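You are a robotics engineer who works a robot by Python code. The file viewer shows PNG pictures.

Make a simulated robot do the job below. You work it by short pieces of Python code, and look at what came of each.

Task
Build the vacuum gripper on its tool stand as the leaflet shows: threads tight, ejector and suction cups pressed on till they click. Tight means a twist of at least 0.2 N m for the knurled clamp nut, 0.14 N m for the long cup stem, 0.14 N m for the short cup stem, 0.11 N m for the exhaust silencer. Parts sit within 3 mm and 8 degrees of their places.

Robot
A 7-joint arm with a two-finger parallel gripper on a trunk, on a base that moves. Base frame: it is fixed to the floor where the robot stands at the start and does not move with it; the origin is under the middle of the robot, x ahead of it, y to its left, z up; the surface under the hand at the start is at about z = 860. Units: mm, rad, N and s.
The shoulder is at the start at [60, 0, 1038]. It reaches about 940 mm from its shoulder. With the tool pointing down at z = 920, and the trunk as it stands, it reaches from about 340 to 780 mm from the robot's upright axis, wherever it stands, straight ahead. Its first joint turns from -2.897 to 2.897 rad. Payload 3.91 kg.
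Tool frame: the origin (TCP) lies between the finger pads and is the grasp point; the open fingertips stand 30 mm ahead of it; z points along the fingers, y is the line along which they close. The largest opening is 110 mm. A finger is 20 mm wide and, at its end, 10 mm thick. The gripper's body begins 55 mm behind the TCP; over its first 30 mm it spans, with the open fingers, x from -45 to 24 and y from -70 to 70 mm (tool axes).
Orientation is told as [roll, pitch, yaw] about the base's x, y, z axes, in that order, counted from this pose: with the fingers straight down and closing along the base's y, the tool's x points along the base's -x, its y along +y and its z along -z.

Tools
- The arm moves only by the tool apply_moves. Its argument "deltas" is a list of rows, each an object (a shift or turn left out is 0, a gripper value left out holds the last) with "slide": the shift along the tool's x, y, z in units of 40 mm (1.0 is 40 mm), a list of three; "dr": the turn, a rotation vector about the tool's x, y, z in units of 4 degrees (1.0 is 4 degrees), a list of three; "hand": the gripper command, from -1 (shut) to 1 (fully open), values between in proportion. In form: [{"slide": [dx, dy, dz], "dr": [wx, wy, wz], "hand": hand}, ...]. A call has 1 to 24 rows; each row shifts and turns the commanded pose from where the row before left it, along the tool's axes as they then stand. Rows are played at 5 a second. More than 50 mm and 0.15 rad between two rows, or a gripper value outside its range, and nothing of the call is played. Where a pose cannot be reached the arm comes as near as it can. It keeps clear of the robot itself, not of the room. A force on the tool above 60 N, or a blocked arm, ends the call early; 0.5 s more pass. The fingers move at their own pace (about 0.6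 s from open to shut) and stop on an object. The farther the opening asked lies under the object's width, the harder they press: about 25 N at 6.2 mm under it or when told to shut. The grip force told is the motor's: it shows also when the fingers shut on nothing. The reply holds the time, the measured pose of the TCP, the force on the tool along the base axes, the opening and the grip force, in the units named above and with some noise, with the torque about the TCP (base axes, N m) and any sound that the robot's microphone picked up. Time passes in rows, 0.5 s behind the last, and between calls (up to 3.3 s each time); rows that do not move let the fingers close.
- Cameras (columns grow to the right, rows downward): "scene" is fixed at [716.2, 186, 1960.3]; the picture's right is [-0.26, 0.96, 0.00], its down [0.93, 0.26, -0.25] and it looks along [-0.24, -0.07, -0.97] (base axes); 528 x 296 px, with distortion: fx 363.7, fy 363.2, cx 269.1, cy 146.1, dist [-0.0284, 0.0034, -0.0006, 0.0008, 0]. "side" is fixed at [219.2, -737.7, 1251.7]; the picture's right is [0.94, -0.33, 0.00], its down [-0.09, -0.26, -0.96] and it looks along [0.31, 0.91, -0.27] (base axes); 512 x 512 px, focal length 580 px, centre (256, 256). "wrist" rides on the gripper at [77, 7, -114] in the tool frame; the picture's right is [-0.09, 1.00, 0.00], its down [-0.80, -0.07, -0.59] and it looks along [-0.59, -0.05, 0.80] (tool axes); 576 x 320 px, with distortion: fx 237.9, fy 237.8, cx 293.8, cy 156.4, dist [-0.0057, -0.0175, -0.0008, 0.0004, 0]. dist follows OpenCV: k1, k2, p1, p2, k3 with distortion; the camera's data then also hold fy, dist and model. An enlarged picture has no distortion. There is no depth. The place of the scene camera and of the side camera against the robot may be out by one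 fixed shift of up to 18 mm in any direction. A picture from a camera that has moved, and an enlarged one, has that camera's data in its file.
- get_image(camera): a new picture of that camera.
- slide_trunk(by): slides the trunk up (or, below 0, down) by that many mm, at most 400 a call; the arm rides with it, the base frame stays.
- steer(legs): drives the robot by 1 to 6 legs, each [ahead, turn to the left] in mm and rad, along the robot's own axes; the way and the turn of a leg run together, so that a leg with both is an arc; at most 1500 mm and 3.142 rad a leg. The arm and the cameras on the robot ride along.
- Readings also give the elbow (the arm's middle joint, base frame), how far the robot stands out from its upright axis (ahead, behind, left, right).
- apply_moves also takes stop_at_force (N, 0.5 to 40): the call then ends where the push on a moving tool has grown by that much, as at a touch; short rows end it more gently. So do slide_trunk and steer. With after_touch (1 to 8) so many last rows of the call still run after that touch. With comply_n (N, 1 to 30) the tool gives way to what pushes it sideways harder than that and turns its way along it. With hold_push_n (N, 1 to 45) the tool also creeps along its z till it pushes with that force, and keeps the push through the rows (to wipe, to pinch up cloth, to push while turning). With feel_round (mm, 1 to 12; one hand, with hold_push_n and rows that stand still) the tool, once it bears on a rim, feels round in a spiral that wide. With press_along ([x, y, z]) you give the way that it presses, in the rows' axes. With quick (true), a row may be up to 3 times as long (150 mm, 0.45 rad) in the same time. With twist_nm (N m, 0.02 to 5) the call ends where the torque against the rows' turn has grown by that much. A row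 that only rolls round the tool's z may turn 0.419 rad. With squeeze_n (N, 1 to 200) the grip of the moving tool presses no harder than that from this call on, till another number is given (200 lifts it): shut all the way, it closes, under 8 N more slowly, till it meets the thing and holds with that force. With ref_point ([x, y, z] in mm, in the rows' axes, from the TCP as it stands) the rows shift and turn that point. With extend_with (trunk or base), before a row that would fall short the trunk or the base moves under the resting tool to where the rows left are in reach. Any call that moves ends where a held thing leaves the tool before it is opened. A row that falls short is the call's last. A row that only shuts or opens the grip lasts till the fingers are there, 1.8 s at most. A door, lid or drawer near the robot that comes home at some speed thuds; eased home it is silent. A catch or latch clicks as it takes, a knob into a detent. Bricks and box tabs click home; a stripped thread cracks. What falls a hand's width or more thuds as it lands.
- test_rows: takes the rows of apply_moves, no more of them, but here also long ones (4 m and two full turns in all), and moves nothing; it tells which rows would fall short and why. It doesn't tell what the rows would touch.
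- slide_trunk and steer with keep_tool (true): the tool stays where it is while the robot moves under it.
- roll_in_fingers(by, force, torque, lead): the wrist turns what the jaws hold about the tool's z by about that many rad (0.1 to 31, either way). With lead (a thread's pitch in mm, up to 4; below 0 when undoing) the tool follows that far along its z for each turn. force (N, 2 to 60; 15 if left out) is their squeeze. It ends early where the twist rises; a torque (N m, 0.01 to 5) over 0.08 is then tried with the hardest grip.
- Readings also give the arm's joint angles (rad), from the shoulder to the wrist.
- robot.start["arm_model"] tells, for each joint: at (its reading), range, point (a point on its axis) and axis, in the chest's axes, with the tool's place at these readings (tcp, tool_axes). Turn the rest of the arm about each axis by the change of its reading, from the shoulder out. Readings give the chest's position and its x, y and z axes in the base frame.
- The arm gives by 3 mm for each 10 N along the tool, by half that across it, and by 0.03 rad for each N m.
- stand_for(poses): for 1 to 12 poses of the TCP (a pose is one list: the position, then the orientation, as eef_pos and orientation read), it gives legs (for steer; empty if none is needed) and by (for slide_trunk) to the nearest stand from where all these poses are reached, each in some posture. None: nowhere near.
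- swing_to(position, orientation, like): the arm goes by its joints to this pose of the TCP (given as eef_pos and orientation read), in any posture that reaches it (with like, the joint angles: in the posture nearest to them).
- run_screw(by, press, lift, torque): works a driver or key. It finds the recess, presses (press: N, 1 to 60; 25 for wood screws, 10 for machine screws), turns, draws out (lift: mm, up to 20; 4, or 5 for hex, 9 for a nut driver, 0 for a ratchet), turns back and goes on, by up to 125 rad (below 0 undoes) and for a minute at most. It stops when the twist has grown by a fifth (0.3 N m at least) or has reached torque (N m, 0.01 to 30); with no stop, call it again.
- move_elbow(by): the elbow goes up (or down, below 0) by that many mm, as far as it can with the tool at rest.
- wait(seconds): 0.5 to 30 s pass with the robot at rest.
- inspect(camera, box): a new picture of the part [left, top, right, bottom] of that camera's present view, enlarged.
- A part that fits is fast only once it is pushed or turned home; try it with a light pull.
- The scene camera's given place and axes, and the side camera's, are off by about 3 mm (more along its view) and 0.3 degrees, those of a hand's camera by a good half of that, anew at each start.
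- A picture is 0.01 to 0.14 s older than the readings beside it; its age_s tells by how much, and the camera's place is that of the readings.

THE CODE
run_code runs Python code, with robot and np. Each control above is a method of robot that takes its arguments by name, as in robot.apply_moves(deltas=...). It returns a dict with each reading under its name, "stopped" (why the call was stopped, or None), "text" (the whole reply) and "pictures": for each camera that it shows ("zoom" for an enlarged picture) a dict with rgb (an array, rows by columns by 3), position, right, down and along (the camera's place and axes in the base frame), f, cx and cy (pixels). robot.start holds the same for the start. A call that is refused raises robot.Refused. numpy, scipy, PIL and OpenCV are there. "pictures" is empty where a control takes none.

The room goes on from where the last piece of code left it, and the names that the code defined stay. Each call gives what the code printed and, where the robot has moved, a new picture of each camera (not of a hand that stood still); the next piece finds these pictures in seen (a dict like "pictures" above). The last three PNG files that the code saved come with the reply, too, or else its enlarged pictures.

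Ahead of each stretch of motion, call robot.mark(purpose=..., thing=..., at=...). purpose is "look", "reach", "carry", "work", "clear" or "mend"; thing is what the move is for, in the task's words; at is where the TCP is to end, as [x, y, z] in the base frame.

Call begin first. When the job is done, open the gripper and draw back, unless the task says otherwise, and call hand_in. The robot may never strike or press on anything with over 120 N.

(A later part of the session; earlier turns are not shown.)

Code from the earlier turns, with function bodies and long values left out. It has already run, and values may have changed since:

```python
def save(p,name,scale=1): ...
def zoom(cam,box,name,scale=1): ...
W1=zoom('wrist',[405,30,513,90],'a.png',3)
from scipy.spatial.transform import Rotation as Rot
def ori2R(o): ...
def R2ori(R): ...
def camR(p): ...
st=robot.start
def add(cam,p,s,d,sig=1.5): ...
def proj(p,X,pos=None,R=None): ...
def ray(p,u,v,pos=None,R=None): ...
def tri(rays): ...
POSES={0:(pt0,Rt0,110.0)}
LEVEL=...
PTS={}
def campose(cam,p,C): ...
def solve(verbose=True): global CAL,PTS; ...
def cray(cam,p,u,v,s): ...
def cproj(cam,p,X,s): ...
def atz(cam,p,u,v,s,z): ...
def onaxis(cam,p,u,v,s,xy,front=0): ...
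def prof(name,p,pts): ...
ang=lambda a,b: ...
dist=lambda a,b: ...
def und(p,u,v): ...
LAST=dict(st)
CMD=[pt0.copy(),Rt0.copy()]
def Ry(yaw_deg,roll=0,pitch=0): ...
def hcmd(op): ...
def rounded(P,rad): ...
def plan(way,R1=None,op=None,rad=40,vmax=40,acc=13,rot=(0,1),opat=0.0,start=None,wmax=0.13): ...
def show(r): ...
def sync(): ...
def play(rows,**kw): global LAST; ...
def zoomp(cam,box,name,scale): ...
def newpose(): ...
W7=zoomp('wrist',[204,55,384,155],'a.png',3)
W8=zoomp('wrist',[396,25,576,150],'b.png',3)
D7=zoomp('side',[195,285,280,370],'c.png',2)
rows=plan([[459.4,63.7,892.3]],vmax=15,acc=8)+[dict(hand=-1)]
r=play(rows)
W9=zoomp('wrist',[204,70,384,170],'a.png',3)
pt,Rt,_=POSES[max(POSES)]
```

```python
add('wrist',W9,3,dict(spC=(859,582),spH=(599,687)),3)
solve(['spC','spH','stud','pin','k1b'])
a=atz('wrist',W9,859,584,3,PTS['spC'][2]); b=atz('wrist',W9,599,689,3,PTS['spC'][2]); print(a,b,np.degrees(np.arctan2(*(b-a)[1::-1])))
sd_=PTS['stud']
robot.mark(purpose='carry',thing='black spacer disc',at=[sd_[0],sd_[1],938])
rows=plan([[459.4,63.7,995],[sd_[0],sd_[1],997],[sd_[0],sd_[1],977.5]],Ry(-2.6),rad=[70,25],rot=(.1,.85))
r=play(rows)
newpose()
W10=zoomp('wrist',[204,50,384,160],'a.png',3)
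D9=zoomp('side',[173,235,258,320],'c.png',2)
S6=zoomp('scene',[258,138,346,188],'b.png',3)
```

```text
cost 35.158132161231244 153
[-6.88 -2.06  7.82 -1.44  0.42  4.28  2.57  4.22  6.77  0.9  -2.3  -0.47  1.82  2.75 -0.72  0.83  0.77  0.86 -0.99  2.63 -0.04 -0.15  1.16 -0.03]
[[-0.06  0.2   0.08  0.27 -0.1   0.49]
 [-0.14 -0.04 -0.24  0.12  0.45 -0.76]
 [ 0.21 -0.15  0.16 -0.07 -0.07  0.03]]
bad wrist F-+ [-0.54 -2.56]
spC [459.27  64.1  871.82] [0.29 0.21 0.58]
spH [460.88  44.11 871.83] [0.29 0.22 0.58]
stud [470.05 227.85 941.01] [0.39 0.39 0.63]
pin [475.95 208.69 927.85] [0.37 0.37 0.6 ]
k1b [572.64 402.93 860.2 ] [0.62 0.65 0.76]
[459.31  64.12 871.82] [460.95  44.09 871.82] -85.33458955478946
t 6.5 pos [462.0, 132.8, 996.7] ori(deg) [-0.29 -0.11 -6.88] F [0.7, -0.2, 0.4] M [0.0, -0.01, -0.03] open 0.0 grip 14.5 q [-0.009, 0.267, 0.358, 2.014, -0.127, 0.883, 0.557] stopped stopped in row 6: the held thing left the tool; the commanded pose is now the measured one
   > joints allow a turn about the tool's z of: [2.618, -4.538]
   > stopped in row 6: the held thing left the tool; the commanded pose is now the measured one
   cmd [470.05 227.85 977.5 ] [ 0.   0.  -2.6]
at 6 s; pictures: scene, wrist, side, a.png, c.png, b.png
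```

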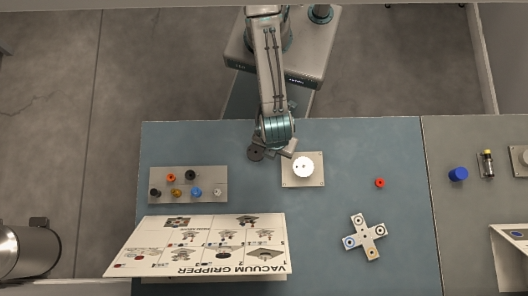

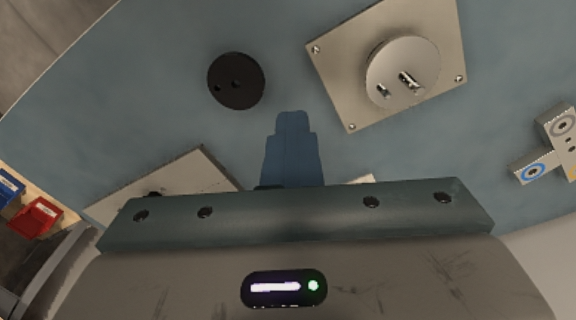

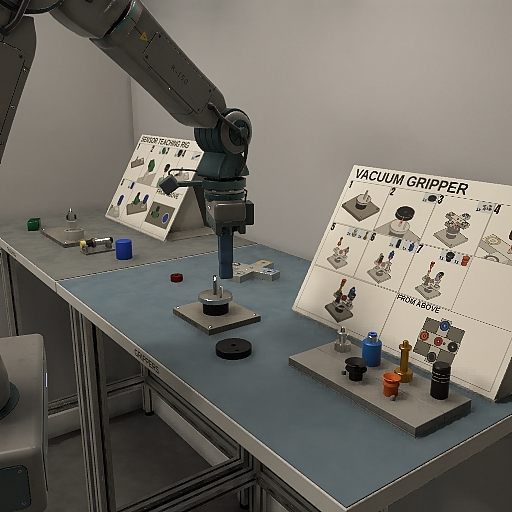

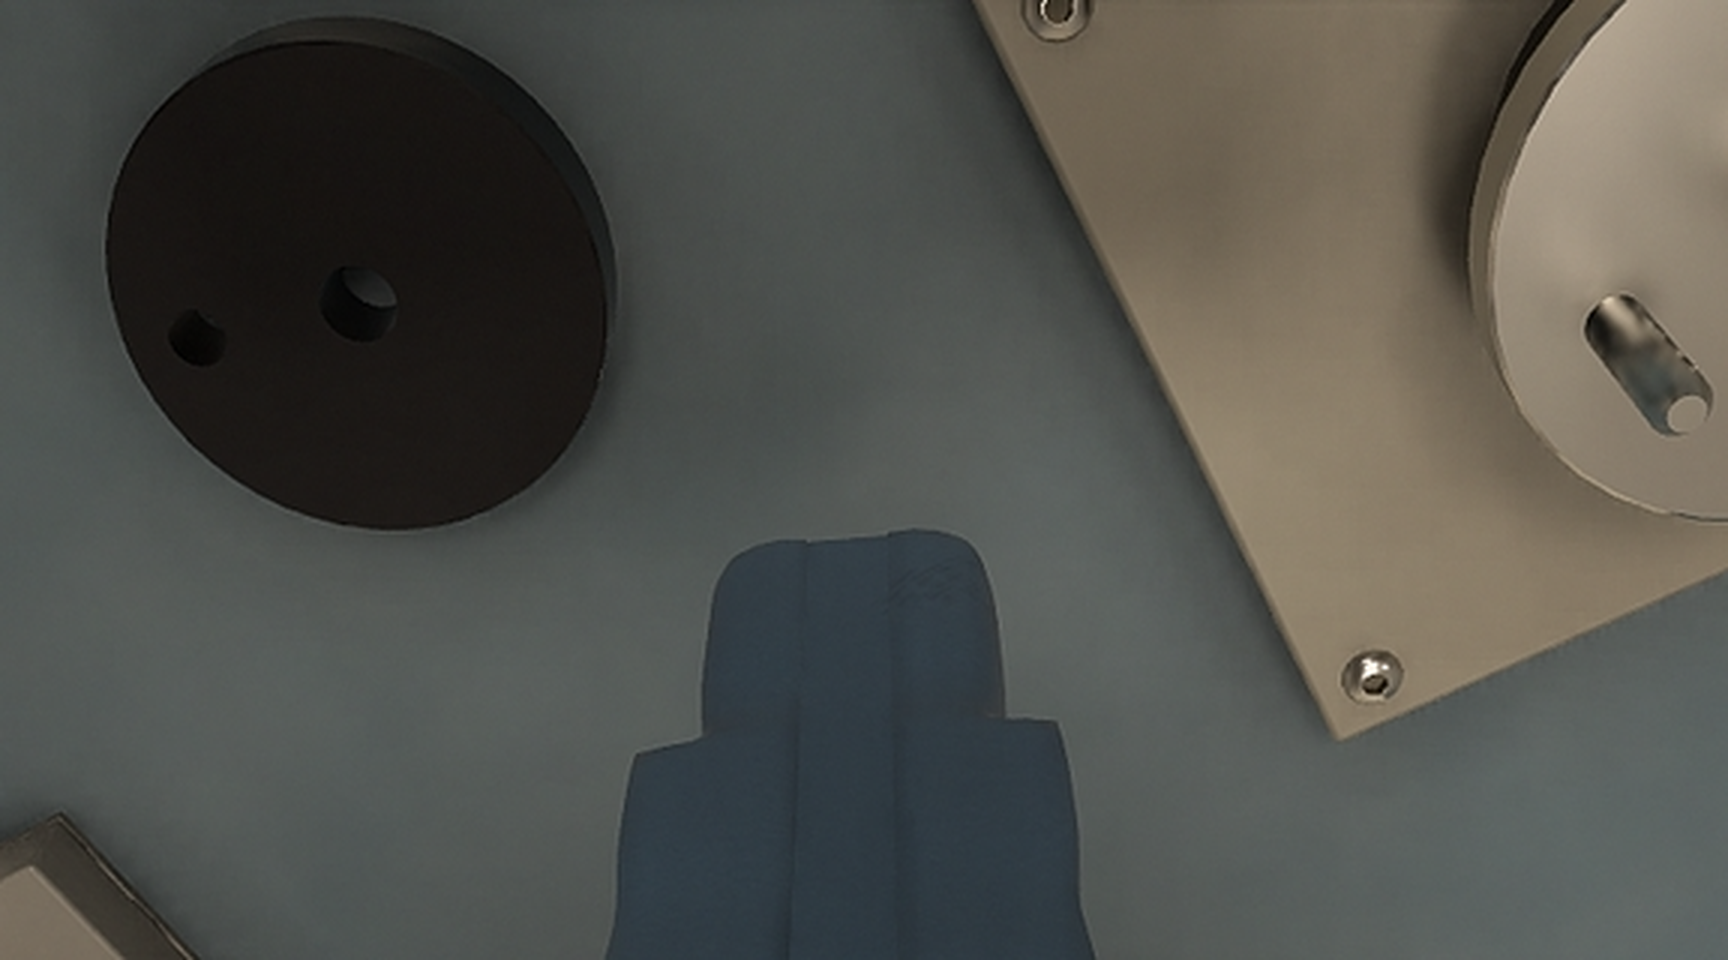

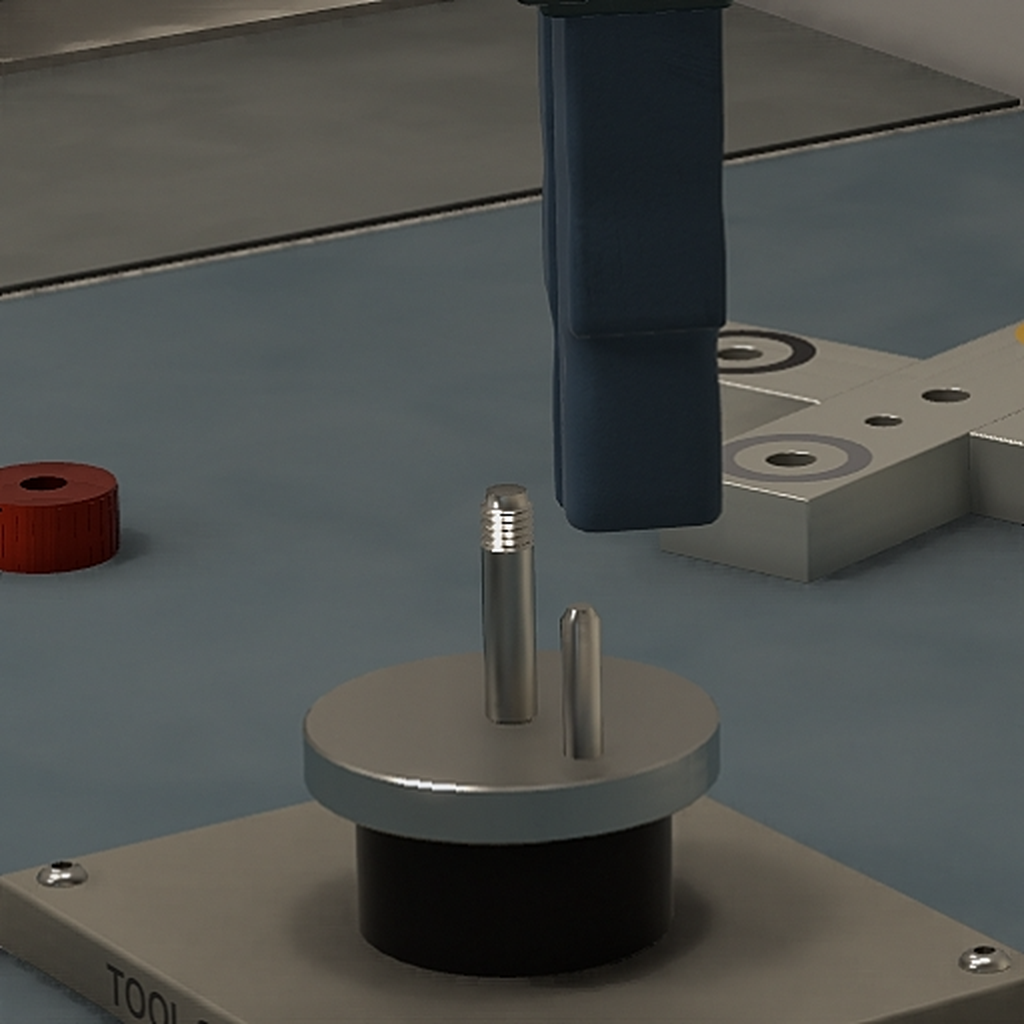

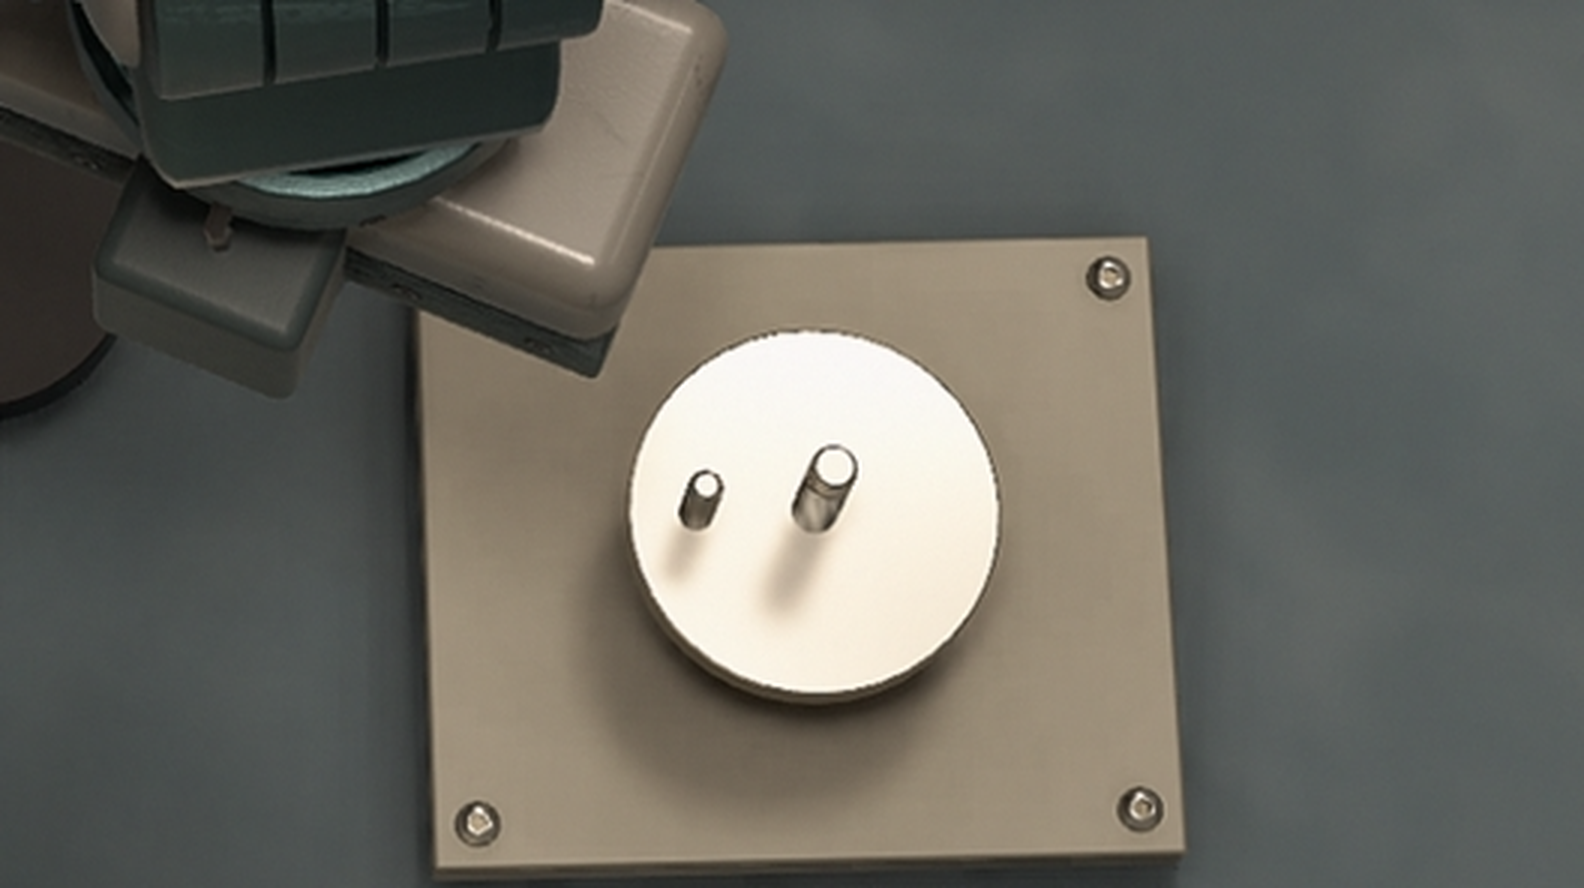

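```python
W11=zoomp('wrist',[295,35,475,140],'a.png',3)
D10=zoomp('side',[195,305,280,390],'b.png',2)
W12=zoomp('wrist',[430,100,576,190],'c.png',3)
print(LAST['text'])
```

```text
t: 6.5
eef_pos: [462.0, 132.8, 996.7]
orientation: [-0.005, -0.002, -0.12]
wrist_force: [0.7, -0.2, 0.4]
moment: [0.0, -0.01, -0.03]
opening: 0.0
gripper_force: 14.5
joint angles: [-0.009, 0.267, 0.358, 2.014, -0.127, 0.883, 0.557]
elbow: [195.2, 14.1, 1395.3]
joints allow a turn about the tool's z of: [2.618, -4.538]
trunk travel left (down, up): [-483.0, 127.0]
robot x, y, heading: [1.2, -0.9, -0.003]
stands out: [520.0, 250.0, 258.0, 258.0]
chest position: [0.9, 1.3, 1037.8]
chest axes: [[1.0, 0.0002, -0.0001], [-0.0002, 1.0, -0.0005], [0.0001, 0.0005, 1.0]]
stopped in row 6: the held thing left the tool; the commanded pose is now the measured one
at 6 s; pictures: a.png, b.png, c.png
```

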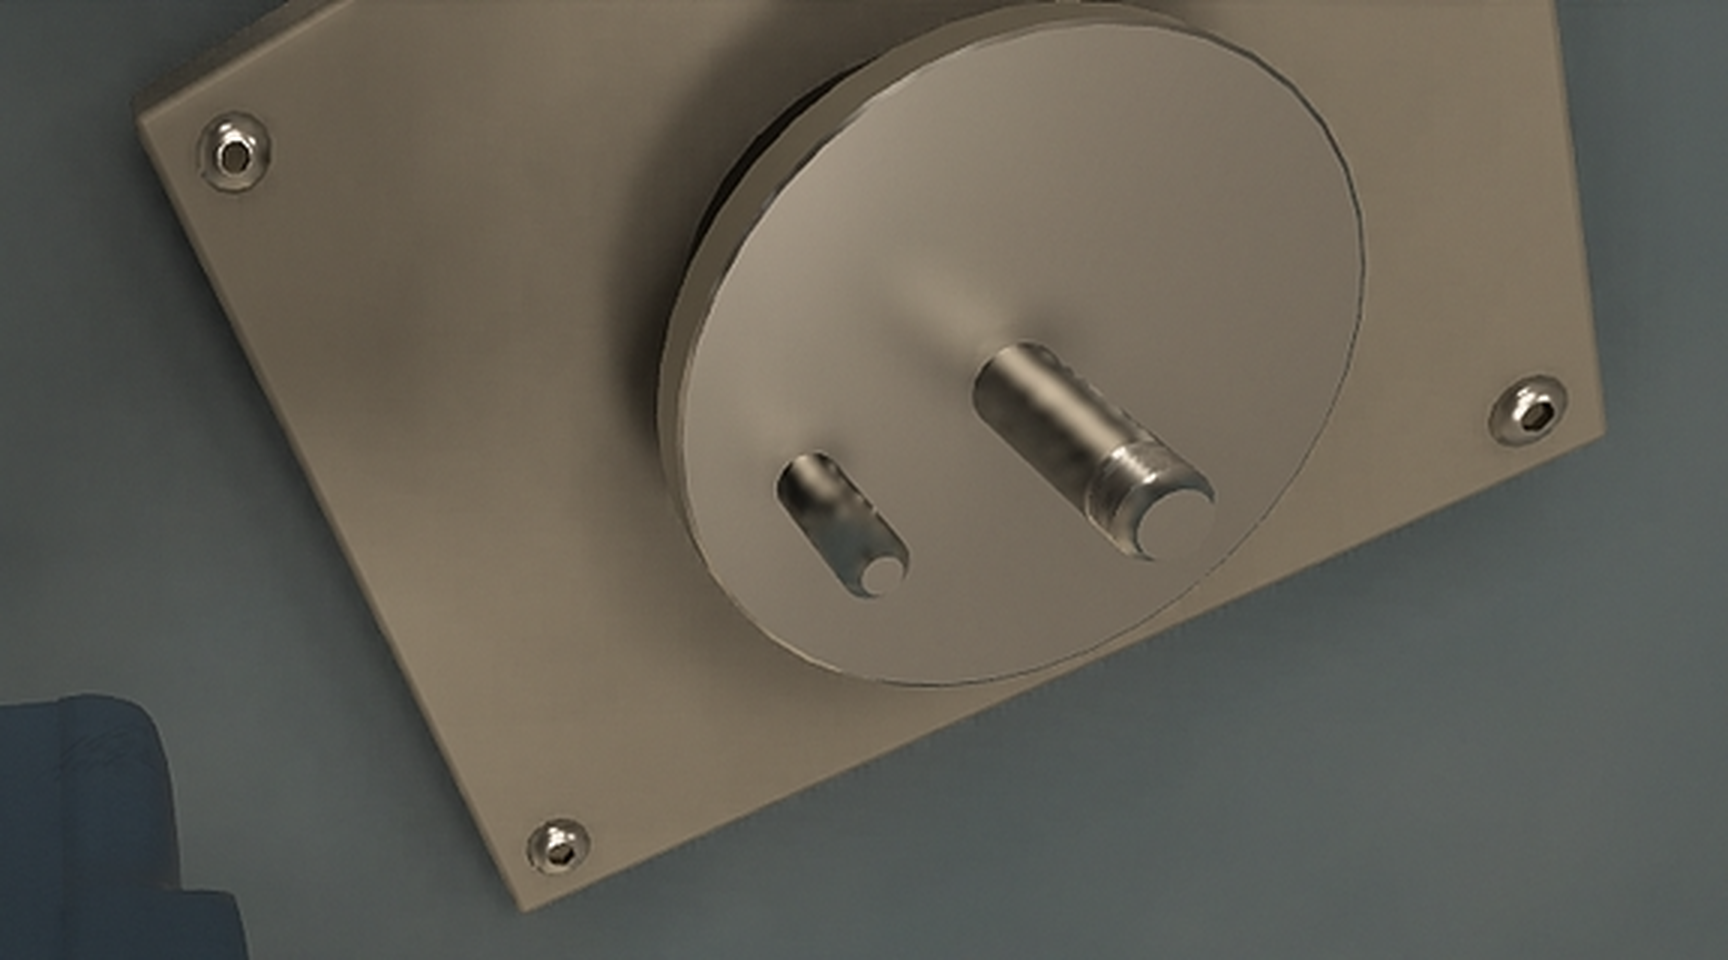

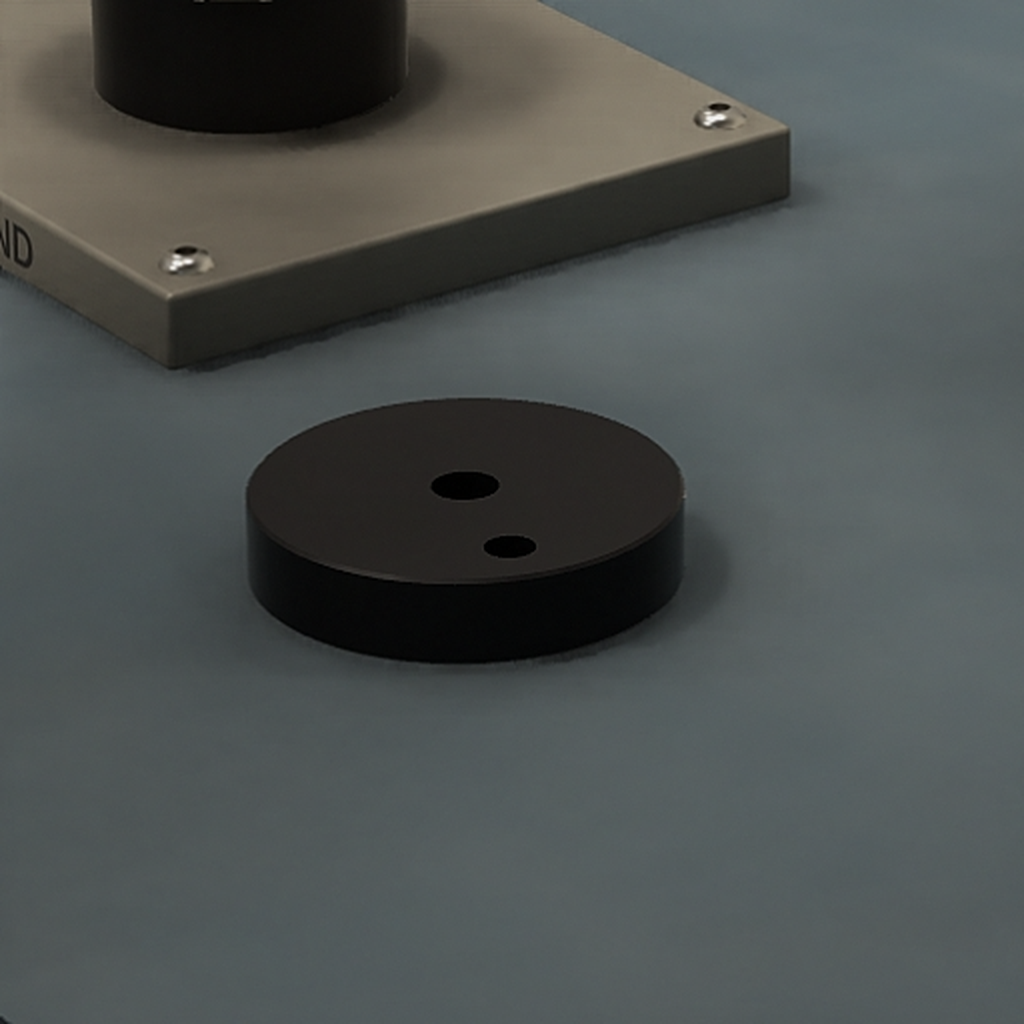

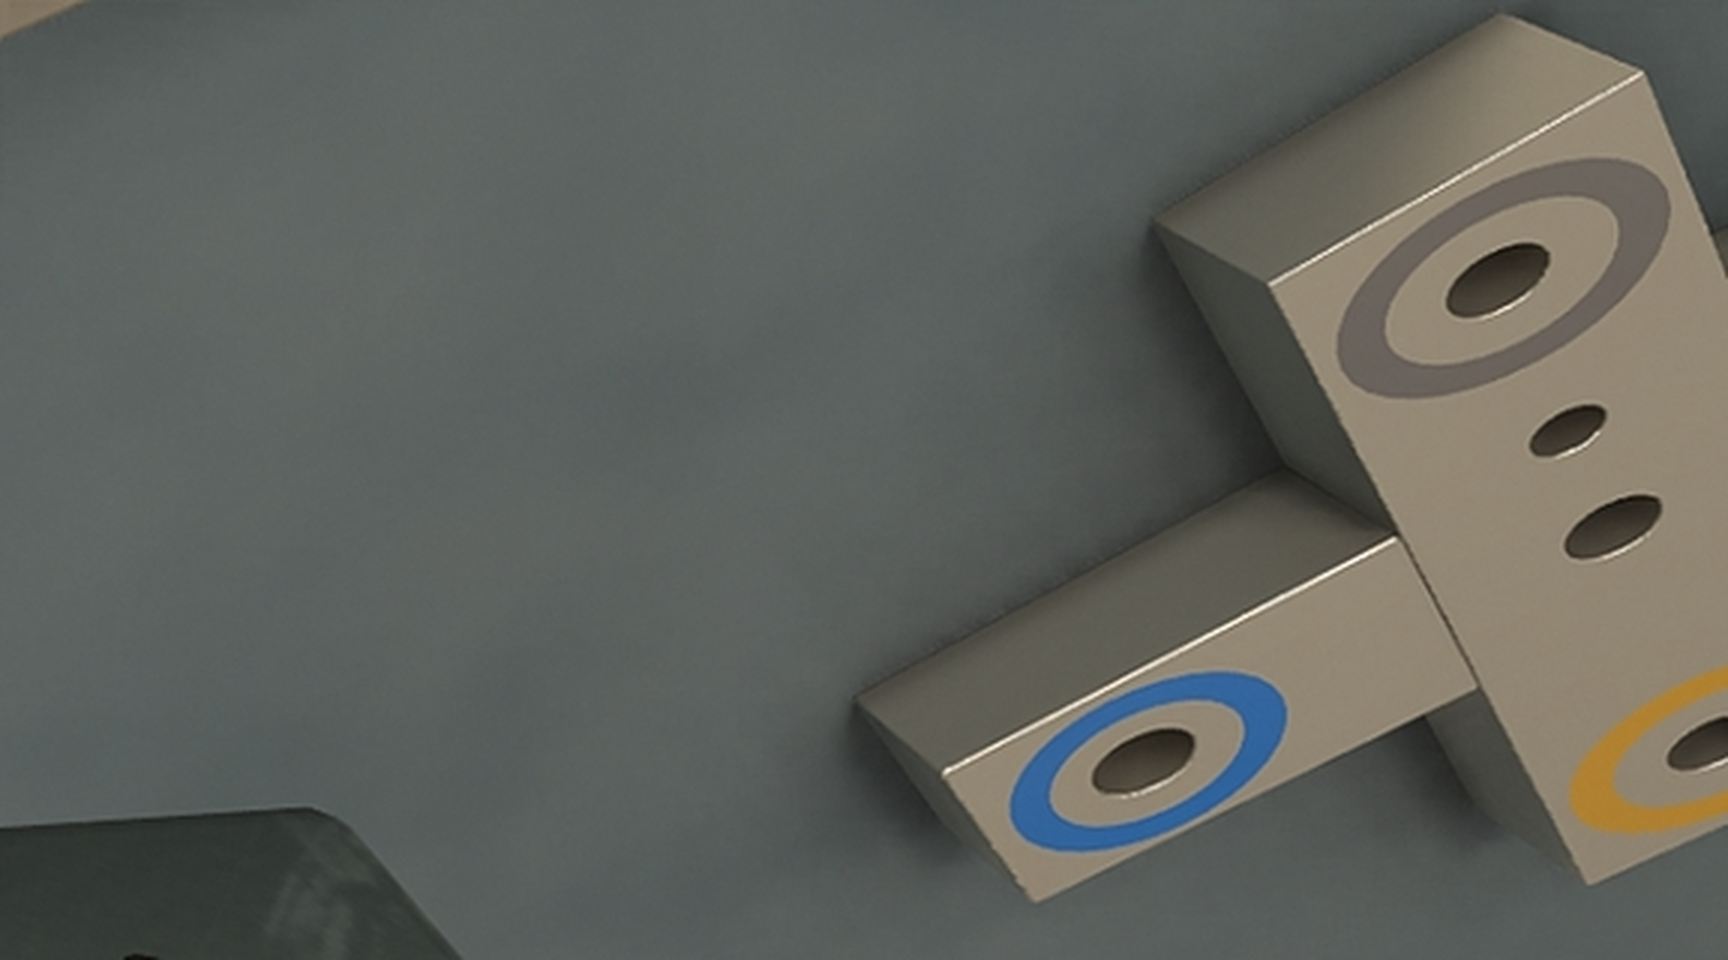

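```python
pt,Rt,_=POSES[max(POSES)]
print([Rt.T@(w['position']-pt) for w in (W10,W11,W12)],[w['age_s'] for w in (W10,W11,W12)])
add('wrist',W10,3,dict(spC2=(358,304),spH2=(196,338)),2)
add('side',D10,2,dict(spC2=(465,485),spH2=(510,546)))
add('wrist',W11,3,dict(stA=(142,123),stD=(526,911),stC=(1605,432),pin=(882,576),stud=(1176,526)),2.5)
add('wrist',W12,3,dict(cGrey=(1498,281),cPin=(1568,432),cC=(1613,528),cBlue=(1144,763),k1=(1271,286),k2=(1643,73),k6=(1590,884),k7=(1037,903),k8=(945,772),k1b=(1153,221),k8b=(855,702)),2.5)
LEVEL[3]+=['spC2','spH2']
solve(['spC','spC2','spH2','stud','pin','k1b','cC','nut'])
print(ang('spC2','spH2'),ang('stud','pin'),ang('stB','stA'),ang('cGold','cGrey'))
```

```text
[array([  74.67,    5.81, -114.38]), array([  74.67,    5.81, -114.38]), array([  74.67,    5.81, -114.38])] [0.038, 0.038, 0.038]
cost 55.21885420430405 189
[-7.3  -2.57  7.25 -1.43 -0.07  3.18  2.54  3.97  5.5   0.86 -0.53 -0.24  1.8   2.68 -2.01  0.63  0.89  0.9  -0.97  3.49  1.39 -0.16  1.12 -0.04]
[[ 0.09  0.07 -0.08  0.03 -0.74  0.48]
 [ 0.1  -0.42 -0.16 -0.15  0.28 -1.05]
 [ 0.36 -0.46  0.33 -0.21 -0.12  0.05]
 [-0.55  0.82 -0.09  1.05  0.94 -0.56]]
bad wrist F-- [0.1 2.3]
bad wrist F-+ [-0.57 -2.78]
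spC [459.42  63.73 872.19] [0.26 0.19 0.55]
stud [470.42 226.94 941.35] [0.33 0.32 0.6 ]
pin [476.26 207.82 928.21] [0.31 0.29 0.58]
cC [617.1  454.19 876.05] [0.59 0.61 0.69]
nut [447.06 465.94 873.35] [0.56 0.65 0.77]
k1b [573.02 401.57 860.59] [0.53 0.55 0.7 ]
spC2 [457.61  73.58 872.21] [0.29 0.31 0.55]
spH2 [457.51  53.46 872.21] [0.29 0.32 0.55]
-90.2907858819993 -73.0181277106337 -73.0386827825069 -144.15144962512846
at 6 s; pictures: none, as the robot has not moved
```

```python
ms=[(POSES[w['pose']][1].T@(w['position']-POSES[w['pose']][0]),POSES[w['pose']][1].T@camR(w)) for w in (W1,W7,W9)]
print([m[0] for m in ms],[np.degrees(Rot.from_matrix(m[1]).as_rotvec()) for m in ms])
ML=np.mean([m[0] for m in ms],0); MR=Rot.from_matrix(np.array([m[1] for m in ms])).mean().as_matrix()
def toolfrom(w):
    R=camR(w)@MR.T; return w['position']-R@ML,R
POSES[3]=(*toolfrom(W10),0.0); print(POSES[3][0],np.degrees(R2ori(POSES[3][1])))
def newpose():
    w=robot.get_image(camera='wrist')['pictures']['wrist']
    k=max(POSES)+1; POSES[k]=(*toolfrom(w),LAST['opening']); print('pose',k,POSES[k][0],np.degrees(R2ori(POSES[k][1]))); return k
solve(['spC','spC2','spH2','stud','pin','k1b','cC','nut'])
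print(ang('spC2','spH2'))
```

```text
[array([  77.72,    6.28, -114.24]), array([  77.81,    6.37, -114.4 ]), array([  78.21,    6.68, -113.6 ])] [array([-27.65, -30.18,  91.61]), array([-27.63, -30.23,  91.37]), array([-27.68, -30.3 ,  91.44])]
[464.97 131.69 996.91] [-0.32 -0.04 -6.92]
cost 55.20118937286551 189
[-7.3  -2.57  7.25 -1.42 -0.07  3.18  2.54  3.97  5.5   0.86 -0.53 -0.24  1.81  2.68 -2.01  0.63  0.89  0.9  -0.97  3.49  1.39 -0.16  1.11 -0.04]
[[ 0.09  0.07 -0.08  0.03 -0.74  0.47]
 [ 0.1  -0.42 -0.16 -0.15  0.28 -1.05]
 [ 0.36 -0.46  0.33 -0.21 -0.12  0.05]
 [-0.55  0.82 -0.09  1.04  0.94 -0.58]]
bad wrist F-- [0.1 2.3]
bad wrist F-+ [-0.57 -2.78]
spC [459.42  63.73 872.19] [0.26 0.19 0.55]
stud [470.42 226.94 941.35] [0.33 0.32 0.6 ]
pin [476.26 207.82 928.21] [0.31 0.29 0.58]
cC [617.11 454.19 876.05] [0.6  0.61 0.69]
nut [447.06 465.94 873.35] [0.56 0.65 0.77]
k1b [573.02 401.57 860.59] [0.53 0.55 0.7 ]
spC2 [457.61  73.58 872.21] [0.29 0.31 0.55]
spH2 [457.51  53.46 872.21] [0.29 0.32 0.55]
-90.29118293572951
at 6 s; pictures: none, as the robot has not moved
```

```python
CMD[0],CMD[1]=POSES[3][0].copy(),POSES[3][1].copy()
sp=PTS['spC2']
robot.mark(purpose='mend',thing='black spacer disc',at=[sp[0],sp[1],891])
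r=play(plan([[sp[0],sp[1],965],[sp[0],sp[1],912]],Ry(-15),op=76,rad=35,vmax=30,acc=10,rot=(0,.8)))
newpose()
W13=zoomp('wrist',[204,60,384,160],'a.png',3)
for n in ('spC2','spH2'): print(n,cproj('wrist',W13,PTS[n],3))
```

```text
t 8.1 pos [455.4, 75.3, 910.1] ori(deg) [ -0.34   0.   -15.01] F [-0.1, 0.7, -0.2] M [0.02, 0.04, 0.01] open 75.6 grip 0.0 q [0.037, 0.375, 0.258, 2.164, -0.166, 0.625, 0.602] stopped None
   > joints allow a turn about the tool's z of: [3.665, -4.538]
   cmd [457.61  73.58 912.  ] [  0.   0. -15.]
pose 4 [456.7   73.39 909.96] [ -0.24   0.21 -15.13]
spC2 [866.2  584.73]
spH2 [617.26 665.22]
at 8 s; pictures: scene, wrist, side, a.png
```

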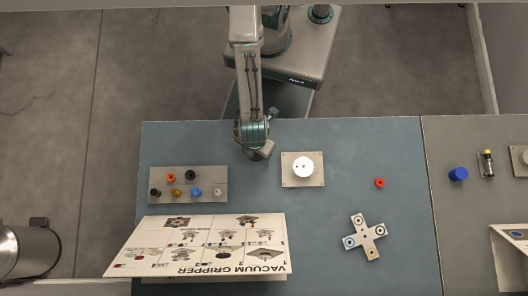

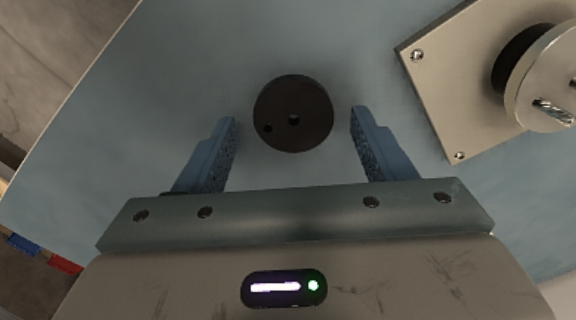

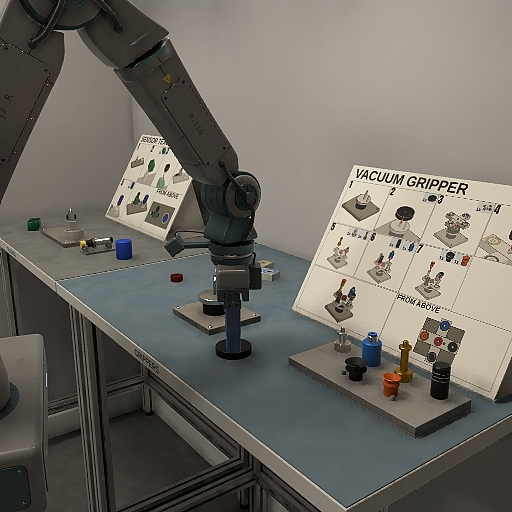

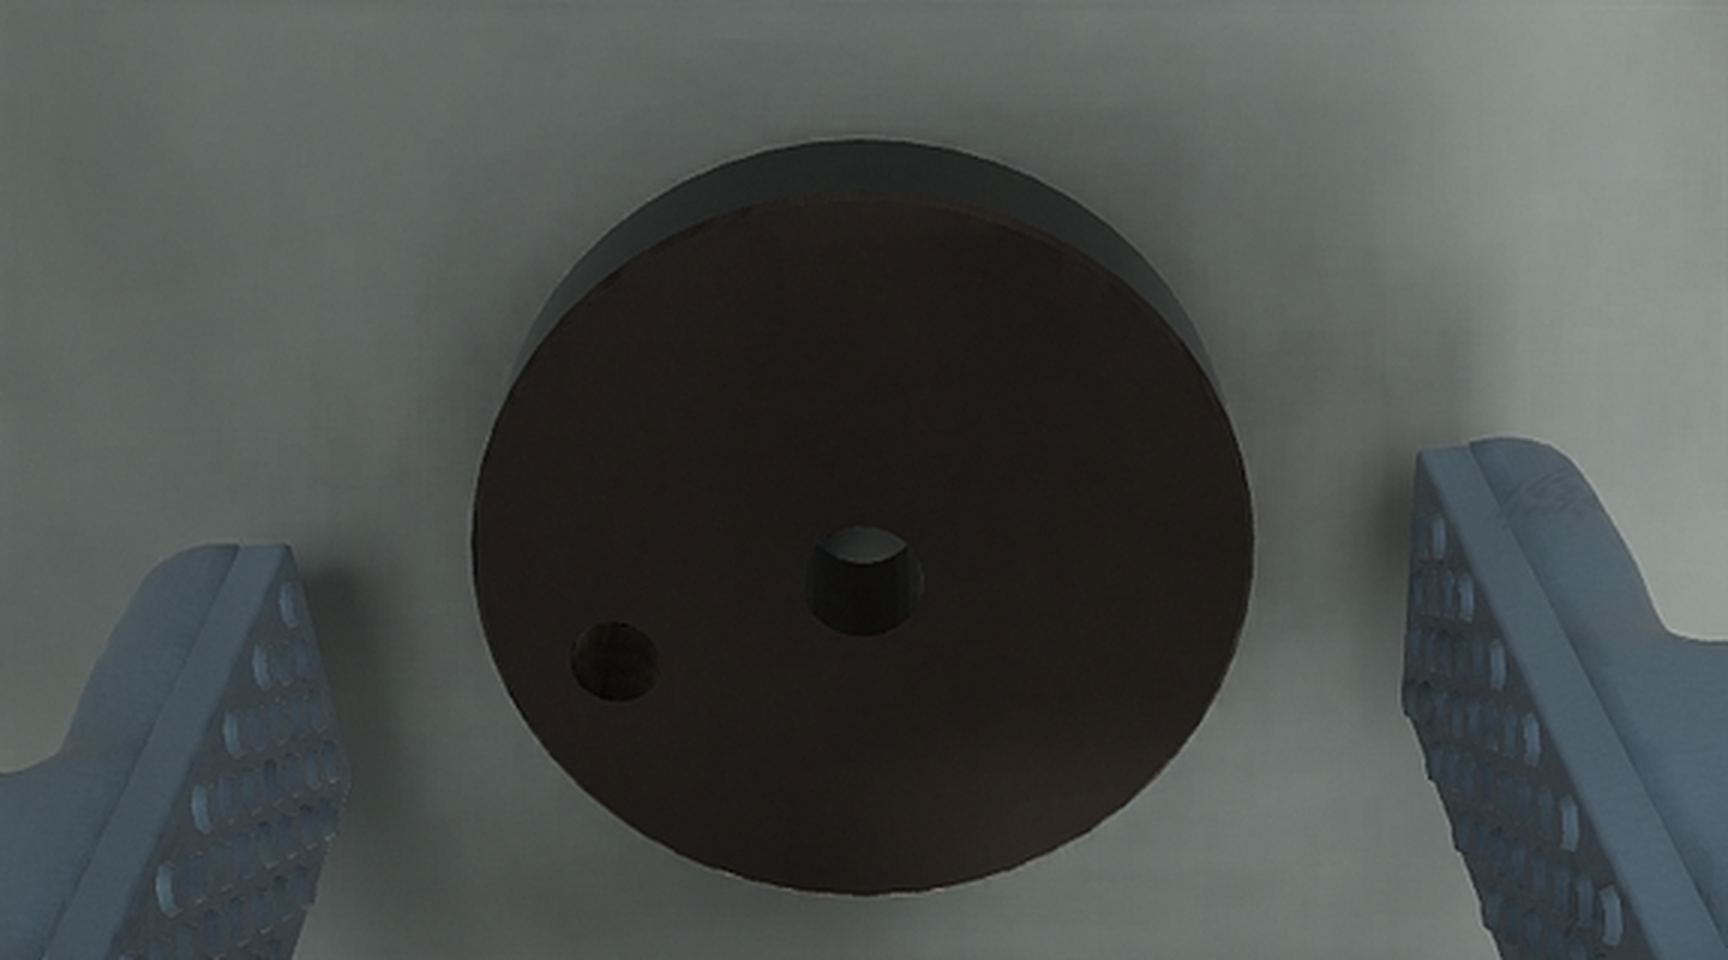

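```python
print(LAST['pictures'].keys(), LAST['chest position'],LAST['chest axes'])
for w in [seen['wrist']]+[robot.get_image(camera='wrist')['pictures']['wrist'] for i in range(3)]+([LAST['pictures']['wrist']] if 'wrist' in LAST['pictures'] else []):
    p,R=toolfrom(w); print(p,np.degrees(R2ori(R)),w['age_s'])
am=st['arm_model']
def FK(q):
    p=np.array(am['tcp'],float); R=np.array(am['tool_axes']).T
    for j in range(6,-1,-1):
        Q=Rot.from_rotvec(np.array(am['axis'][j])*(q[j]-am['at'][j])).as_matrix(); c=np.array(am['point'][j]); p=c+Q@(p-c); R=Q@R
    return p,R
def FKr(r):
    p,R=FK(r['joint angles']); A=np.array(r['chest axes']).T; return np.array(r['chest position'])+A@p,np.degrees(R2ori(A@R))
print(FKr(st),FKr(LAST))
D11=zoomp('side',[195,295,280,380],'c.png',2)
for pt,Rt in (POSES[4][:2],(np.array(LAST['eef_pos']),ori2R(LAST['orientation']))):
    print([cproj('side',D11,pt+Rt@[x,-38-8,30],2) for x in (10,-10)])
print(robot.test_rows(deltas=[dict(slide=[0,0,0.1])]))
```

```text
dict_keys([]) [1.0, 0.9, 1037.8] [[1.0, 0.0, -0.0002], [0.0, 1.0, -0.0001], [0.0002, 0.0001, 1.0]]
[456.7   73.39 909.96] [ -0.24   0.21 -15.13] 0.024
[456.7   73.39 909.96] [ -0.24   0.21 -15.13] 0.024
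[456.7   73.39 909.96] [ -0.24   0.21 -15.13] 0.024
[456.7   73.39 909.96] [ -0.24   0.21 -15.13] 0.024
(array([ 418.76,  -52.21, 1192.5 ]), array([ 0.03, -0.04, -0.05])) (array([456.3 ,  74.48, 909.84]), array([ -0.29,   0.15, -15.05]))
[array([389.88, 705.66]), array([549.49, 700.84])]
[array([377.26, 699.79]), array([536.64, 694.3 ])]
{'stopped': None, 'text': 'every row is in reach', 'every row is in reach': '', 'pictures': {}}
at 8 s; pictures: scene, wrist, side, c.png
```

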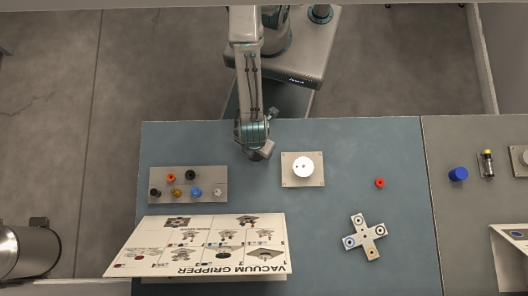

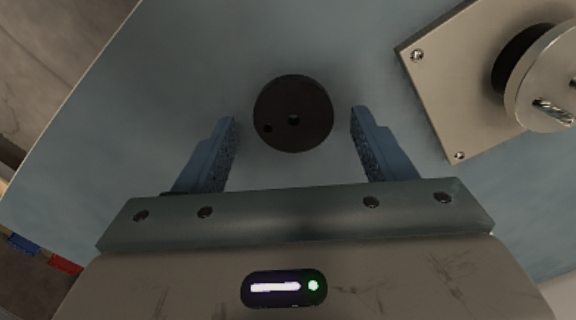

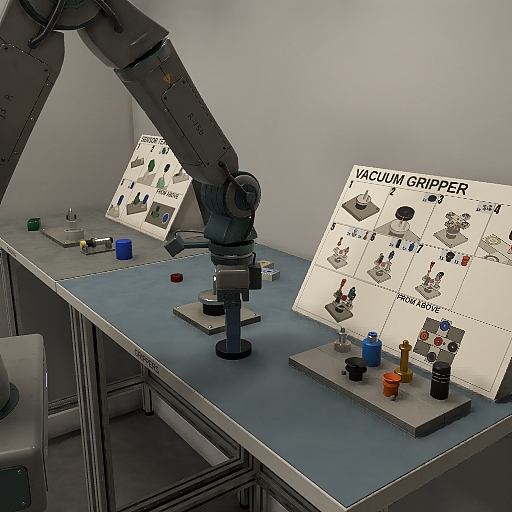

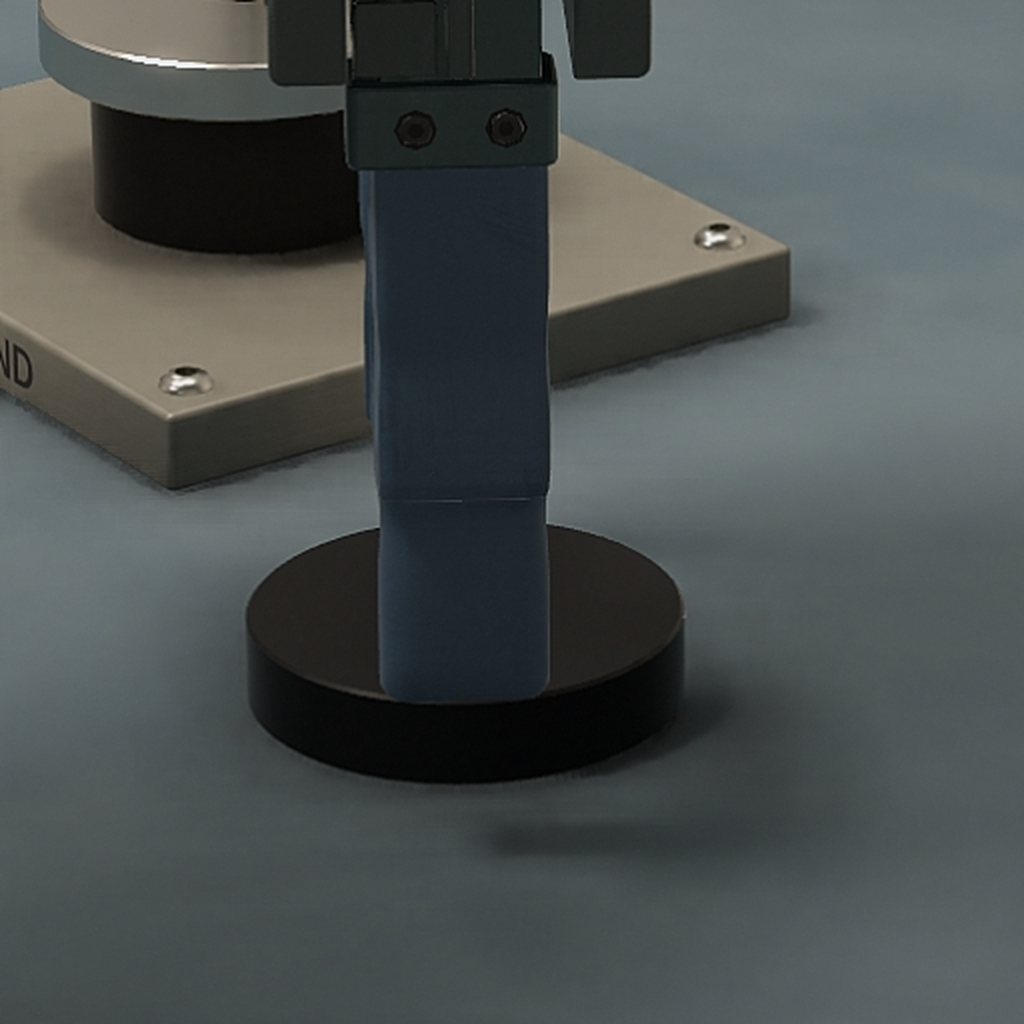

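```python
CMD[0]=np.array([456.3,74.4,909.9]); CMD[1]=ori2R(np.radians([-0.29,0.15,-15.05]))
r=play(plan([[457.5,73.6,891.3]],Ry(-15),vmax=5,acc=4),stop_at_force=5)
r=play([dict(hand=-1),{},{}])
newpose(); print(FKr(LAST))
W14=zoomp('wrist',[204,70,384,170],'a.png',3)
D12=zoomp('side',[195,295,280,380],'c.png',2)
for n in ('spC2','spH2'): print(n,cproj('wrist',W14,PTS[n],3))
```

```text
t 9.5 pos [456.0, 73.0, 892.9] ori(deg) [  0.4   -0.11 -15.07] F [-0.2, -0.3, 0.1] M [0.0, 0.01, 0.0] open 75.6 grip 0.0 q [0.035, 0.414, 0.25, 2.175, -0.175, 0.565, 0.604] stopped None
   > joints allow a turn about the tool's z of: [3.665, -4.538]
   cmd [457.5  73.6 891.3] [  0.   0. -15.]
t 10.5 pos [456.4, 73.3, 892.8] ori(deg) [  0.4   -0.11 -15.07] F [0.2, -0.4, -1.0] M [0.01, -0.02, -0.03] open 56.9 grip 24.9 q [0.033, 0.415, 0.248, 2.173, -0.176, 0.567, 0.604] stopped None
   > mean force: [0.09, 0.11, -0.21]
   > joints allow a turn about the tool's z of: [3.665, -4.538]
   cmd [457.5  73.6 891.3] [  0.   0. -15.]
pose 5 [458.09  73.25 892.35] [  0.51  -0.13 -15.06]
(array([458.47,  74.31, 891.78]), array([  0.37,  -0.13, -14.94]))
spC2 [856.26 591.53]
spH2 [583.14 678.53]
at 11 s; pictures: scene, wrist, side, a.png, c.png
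```

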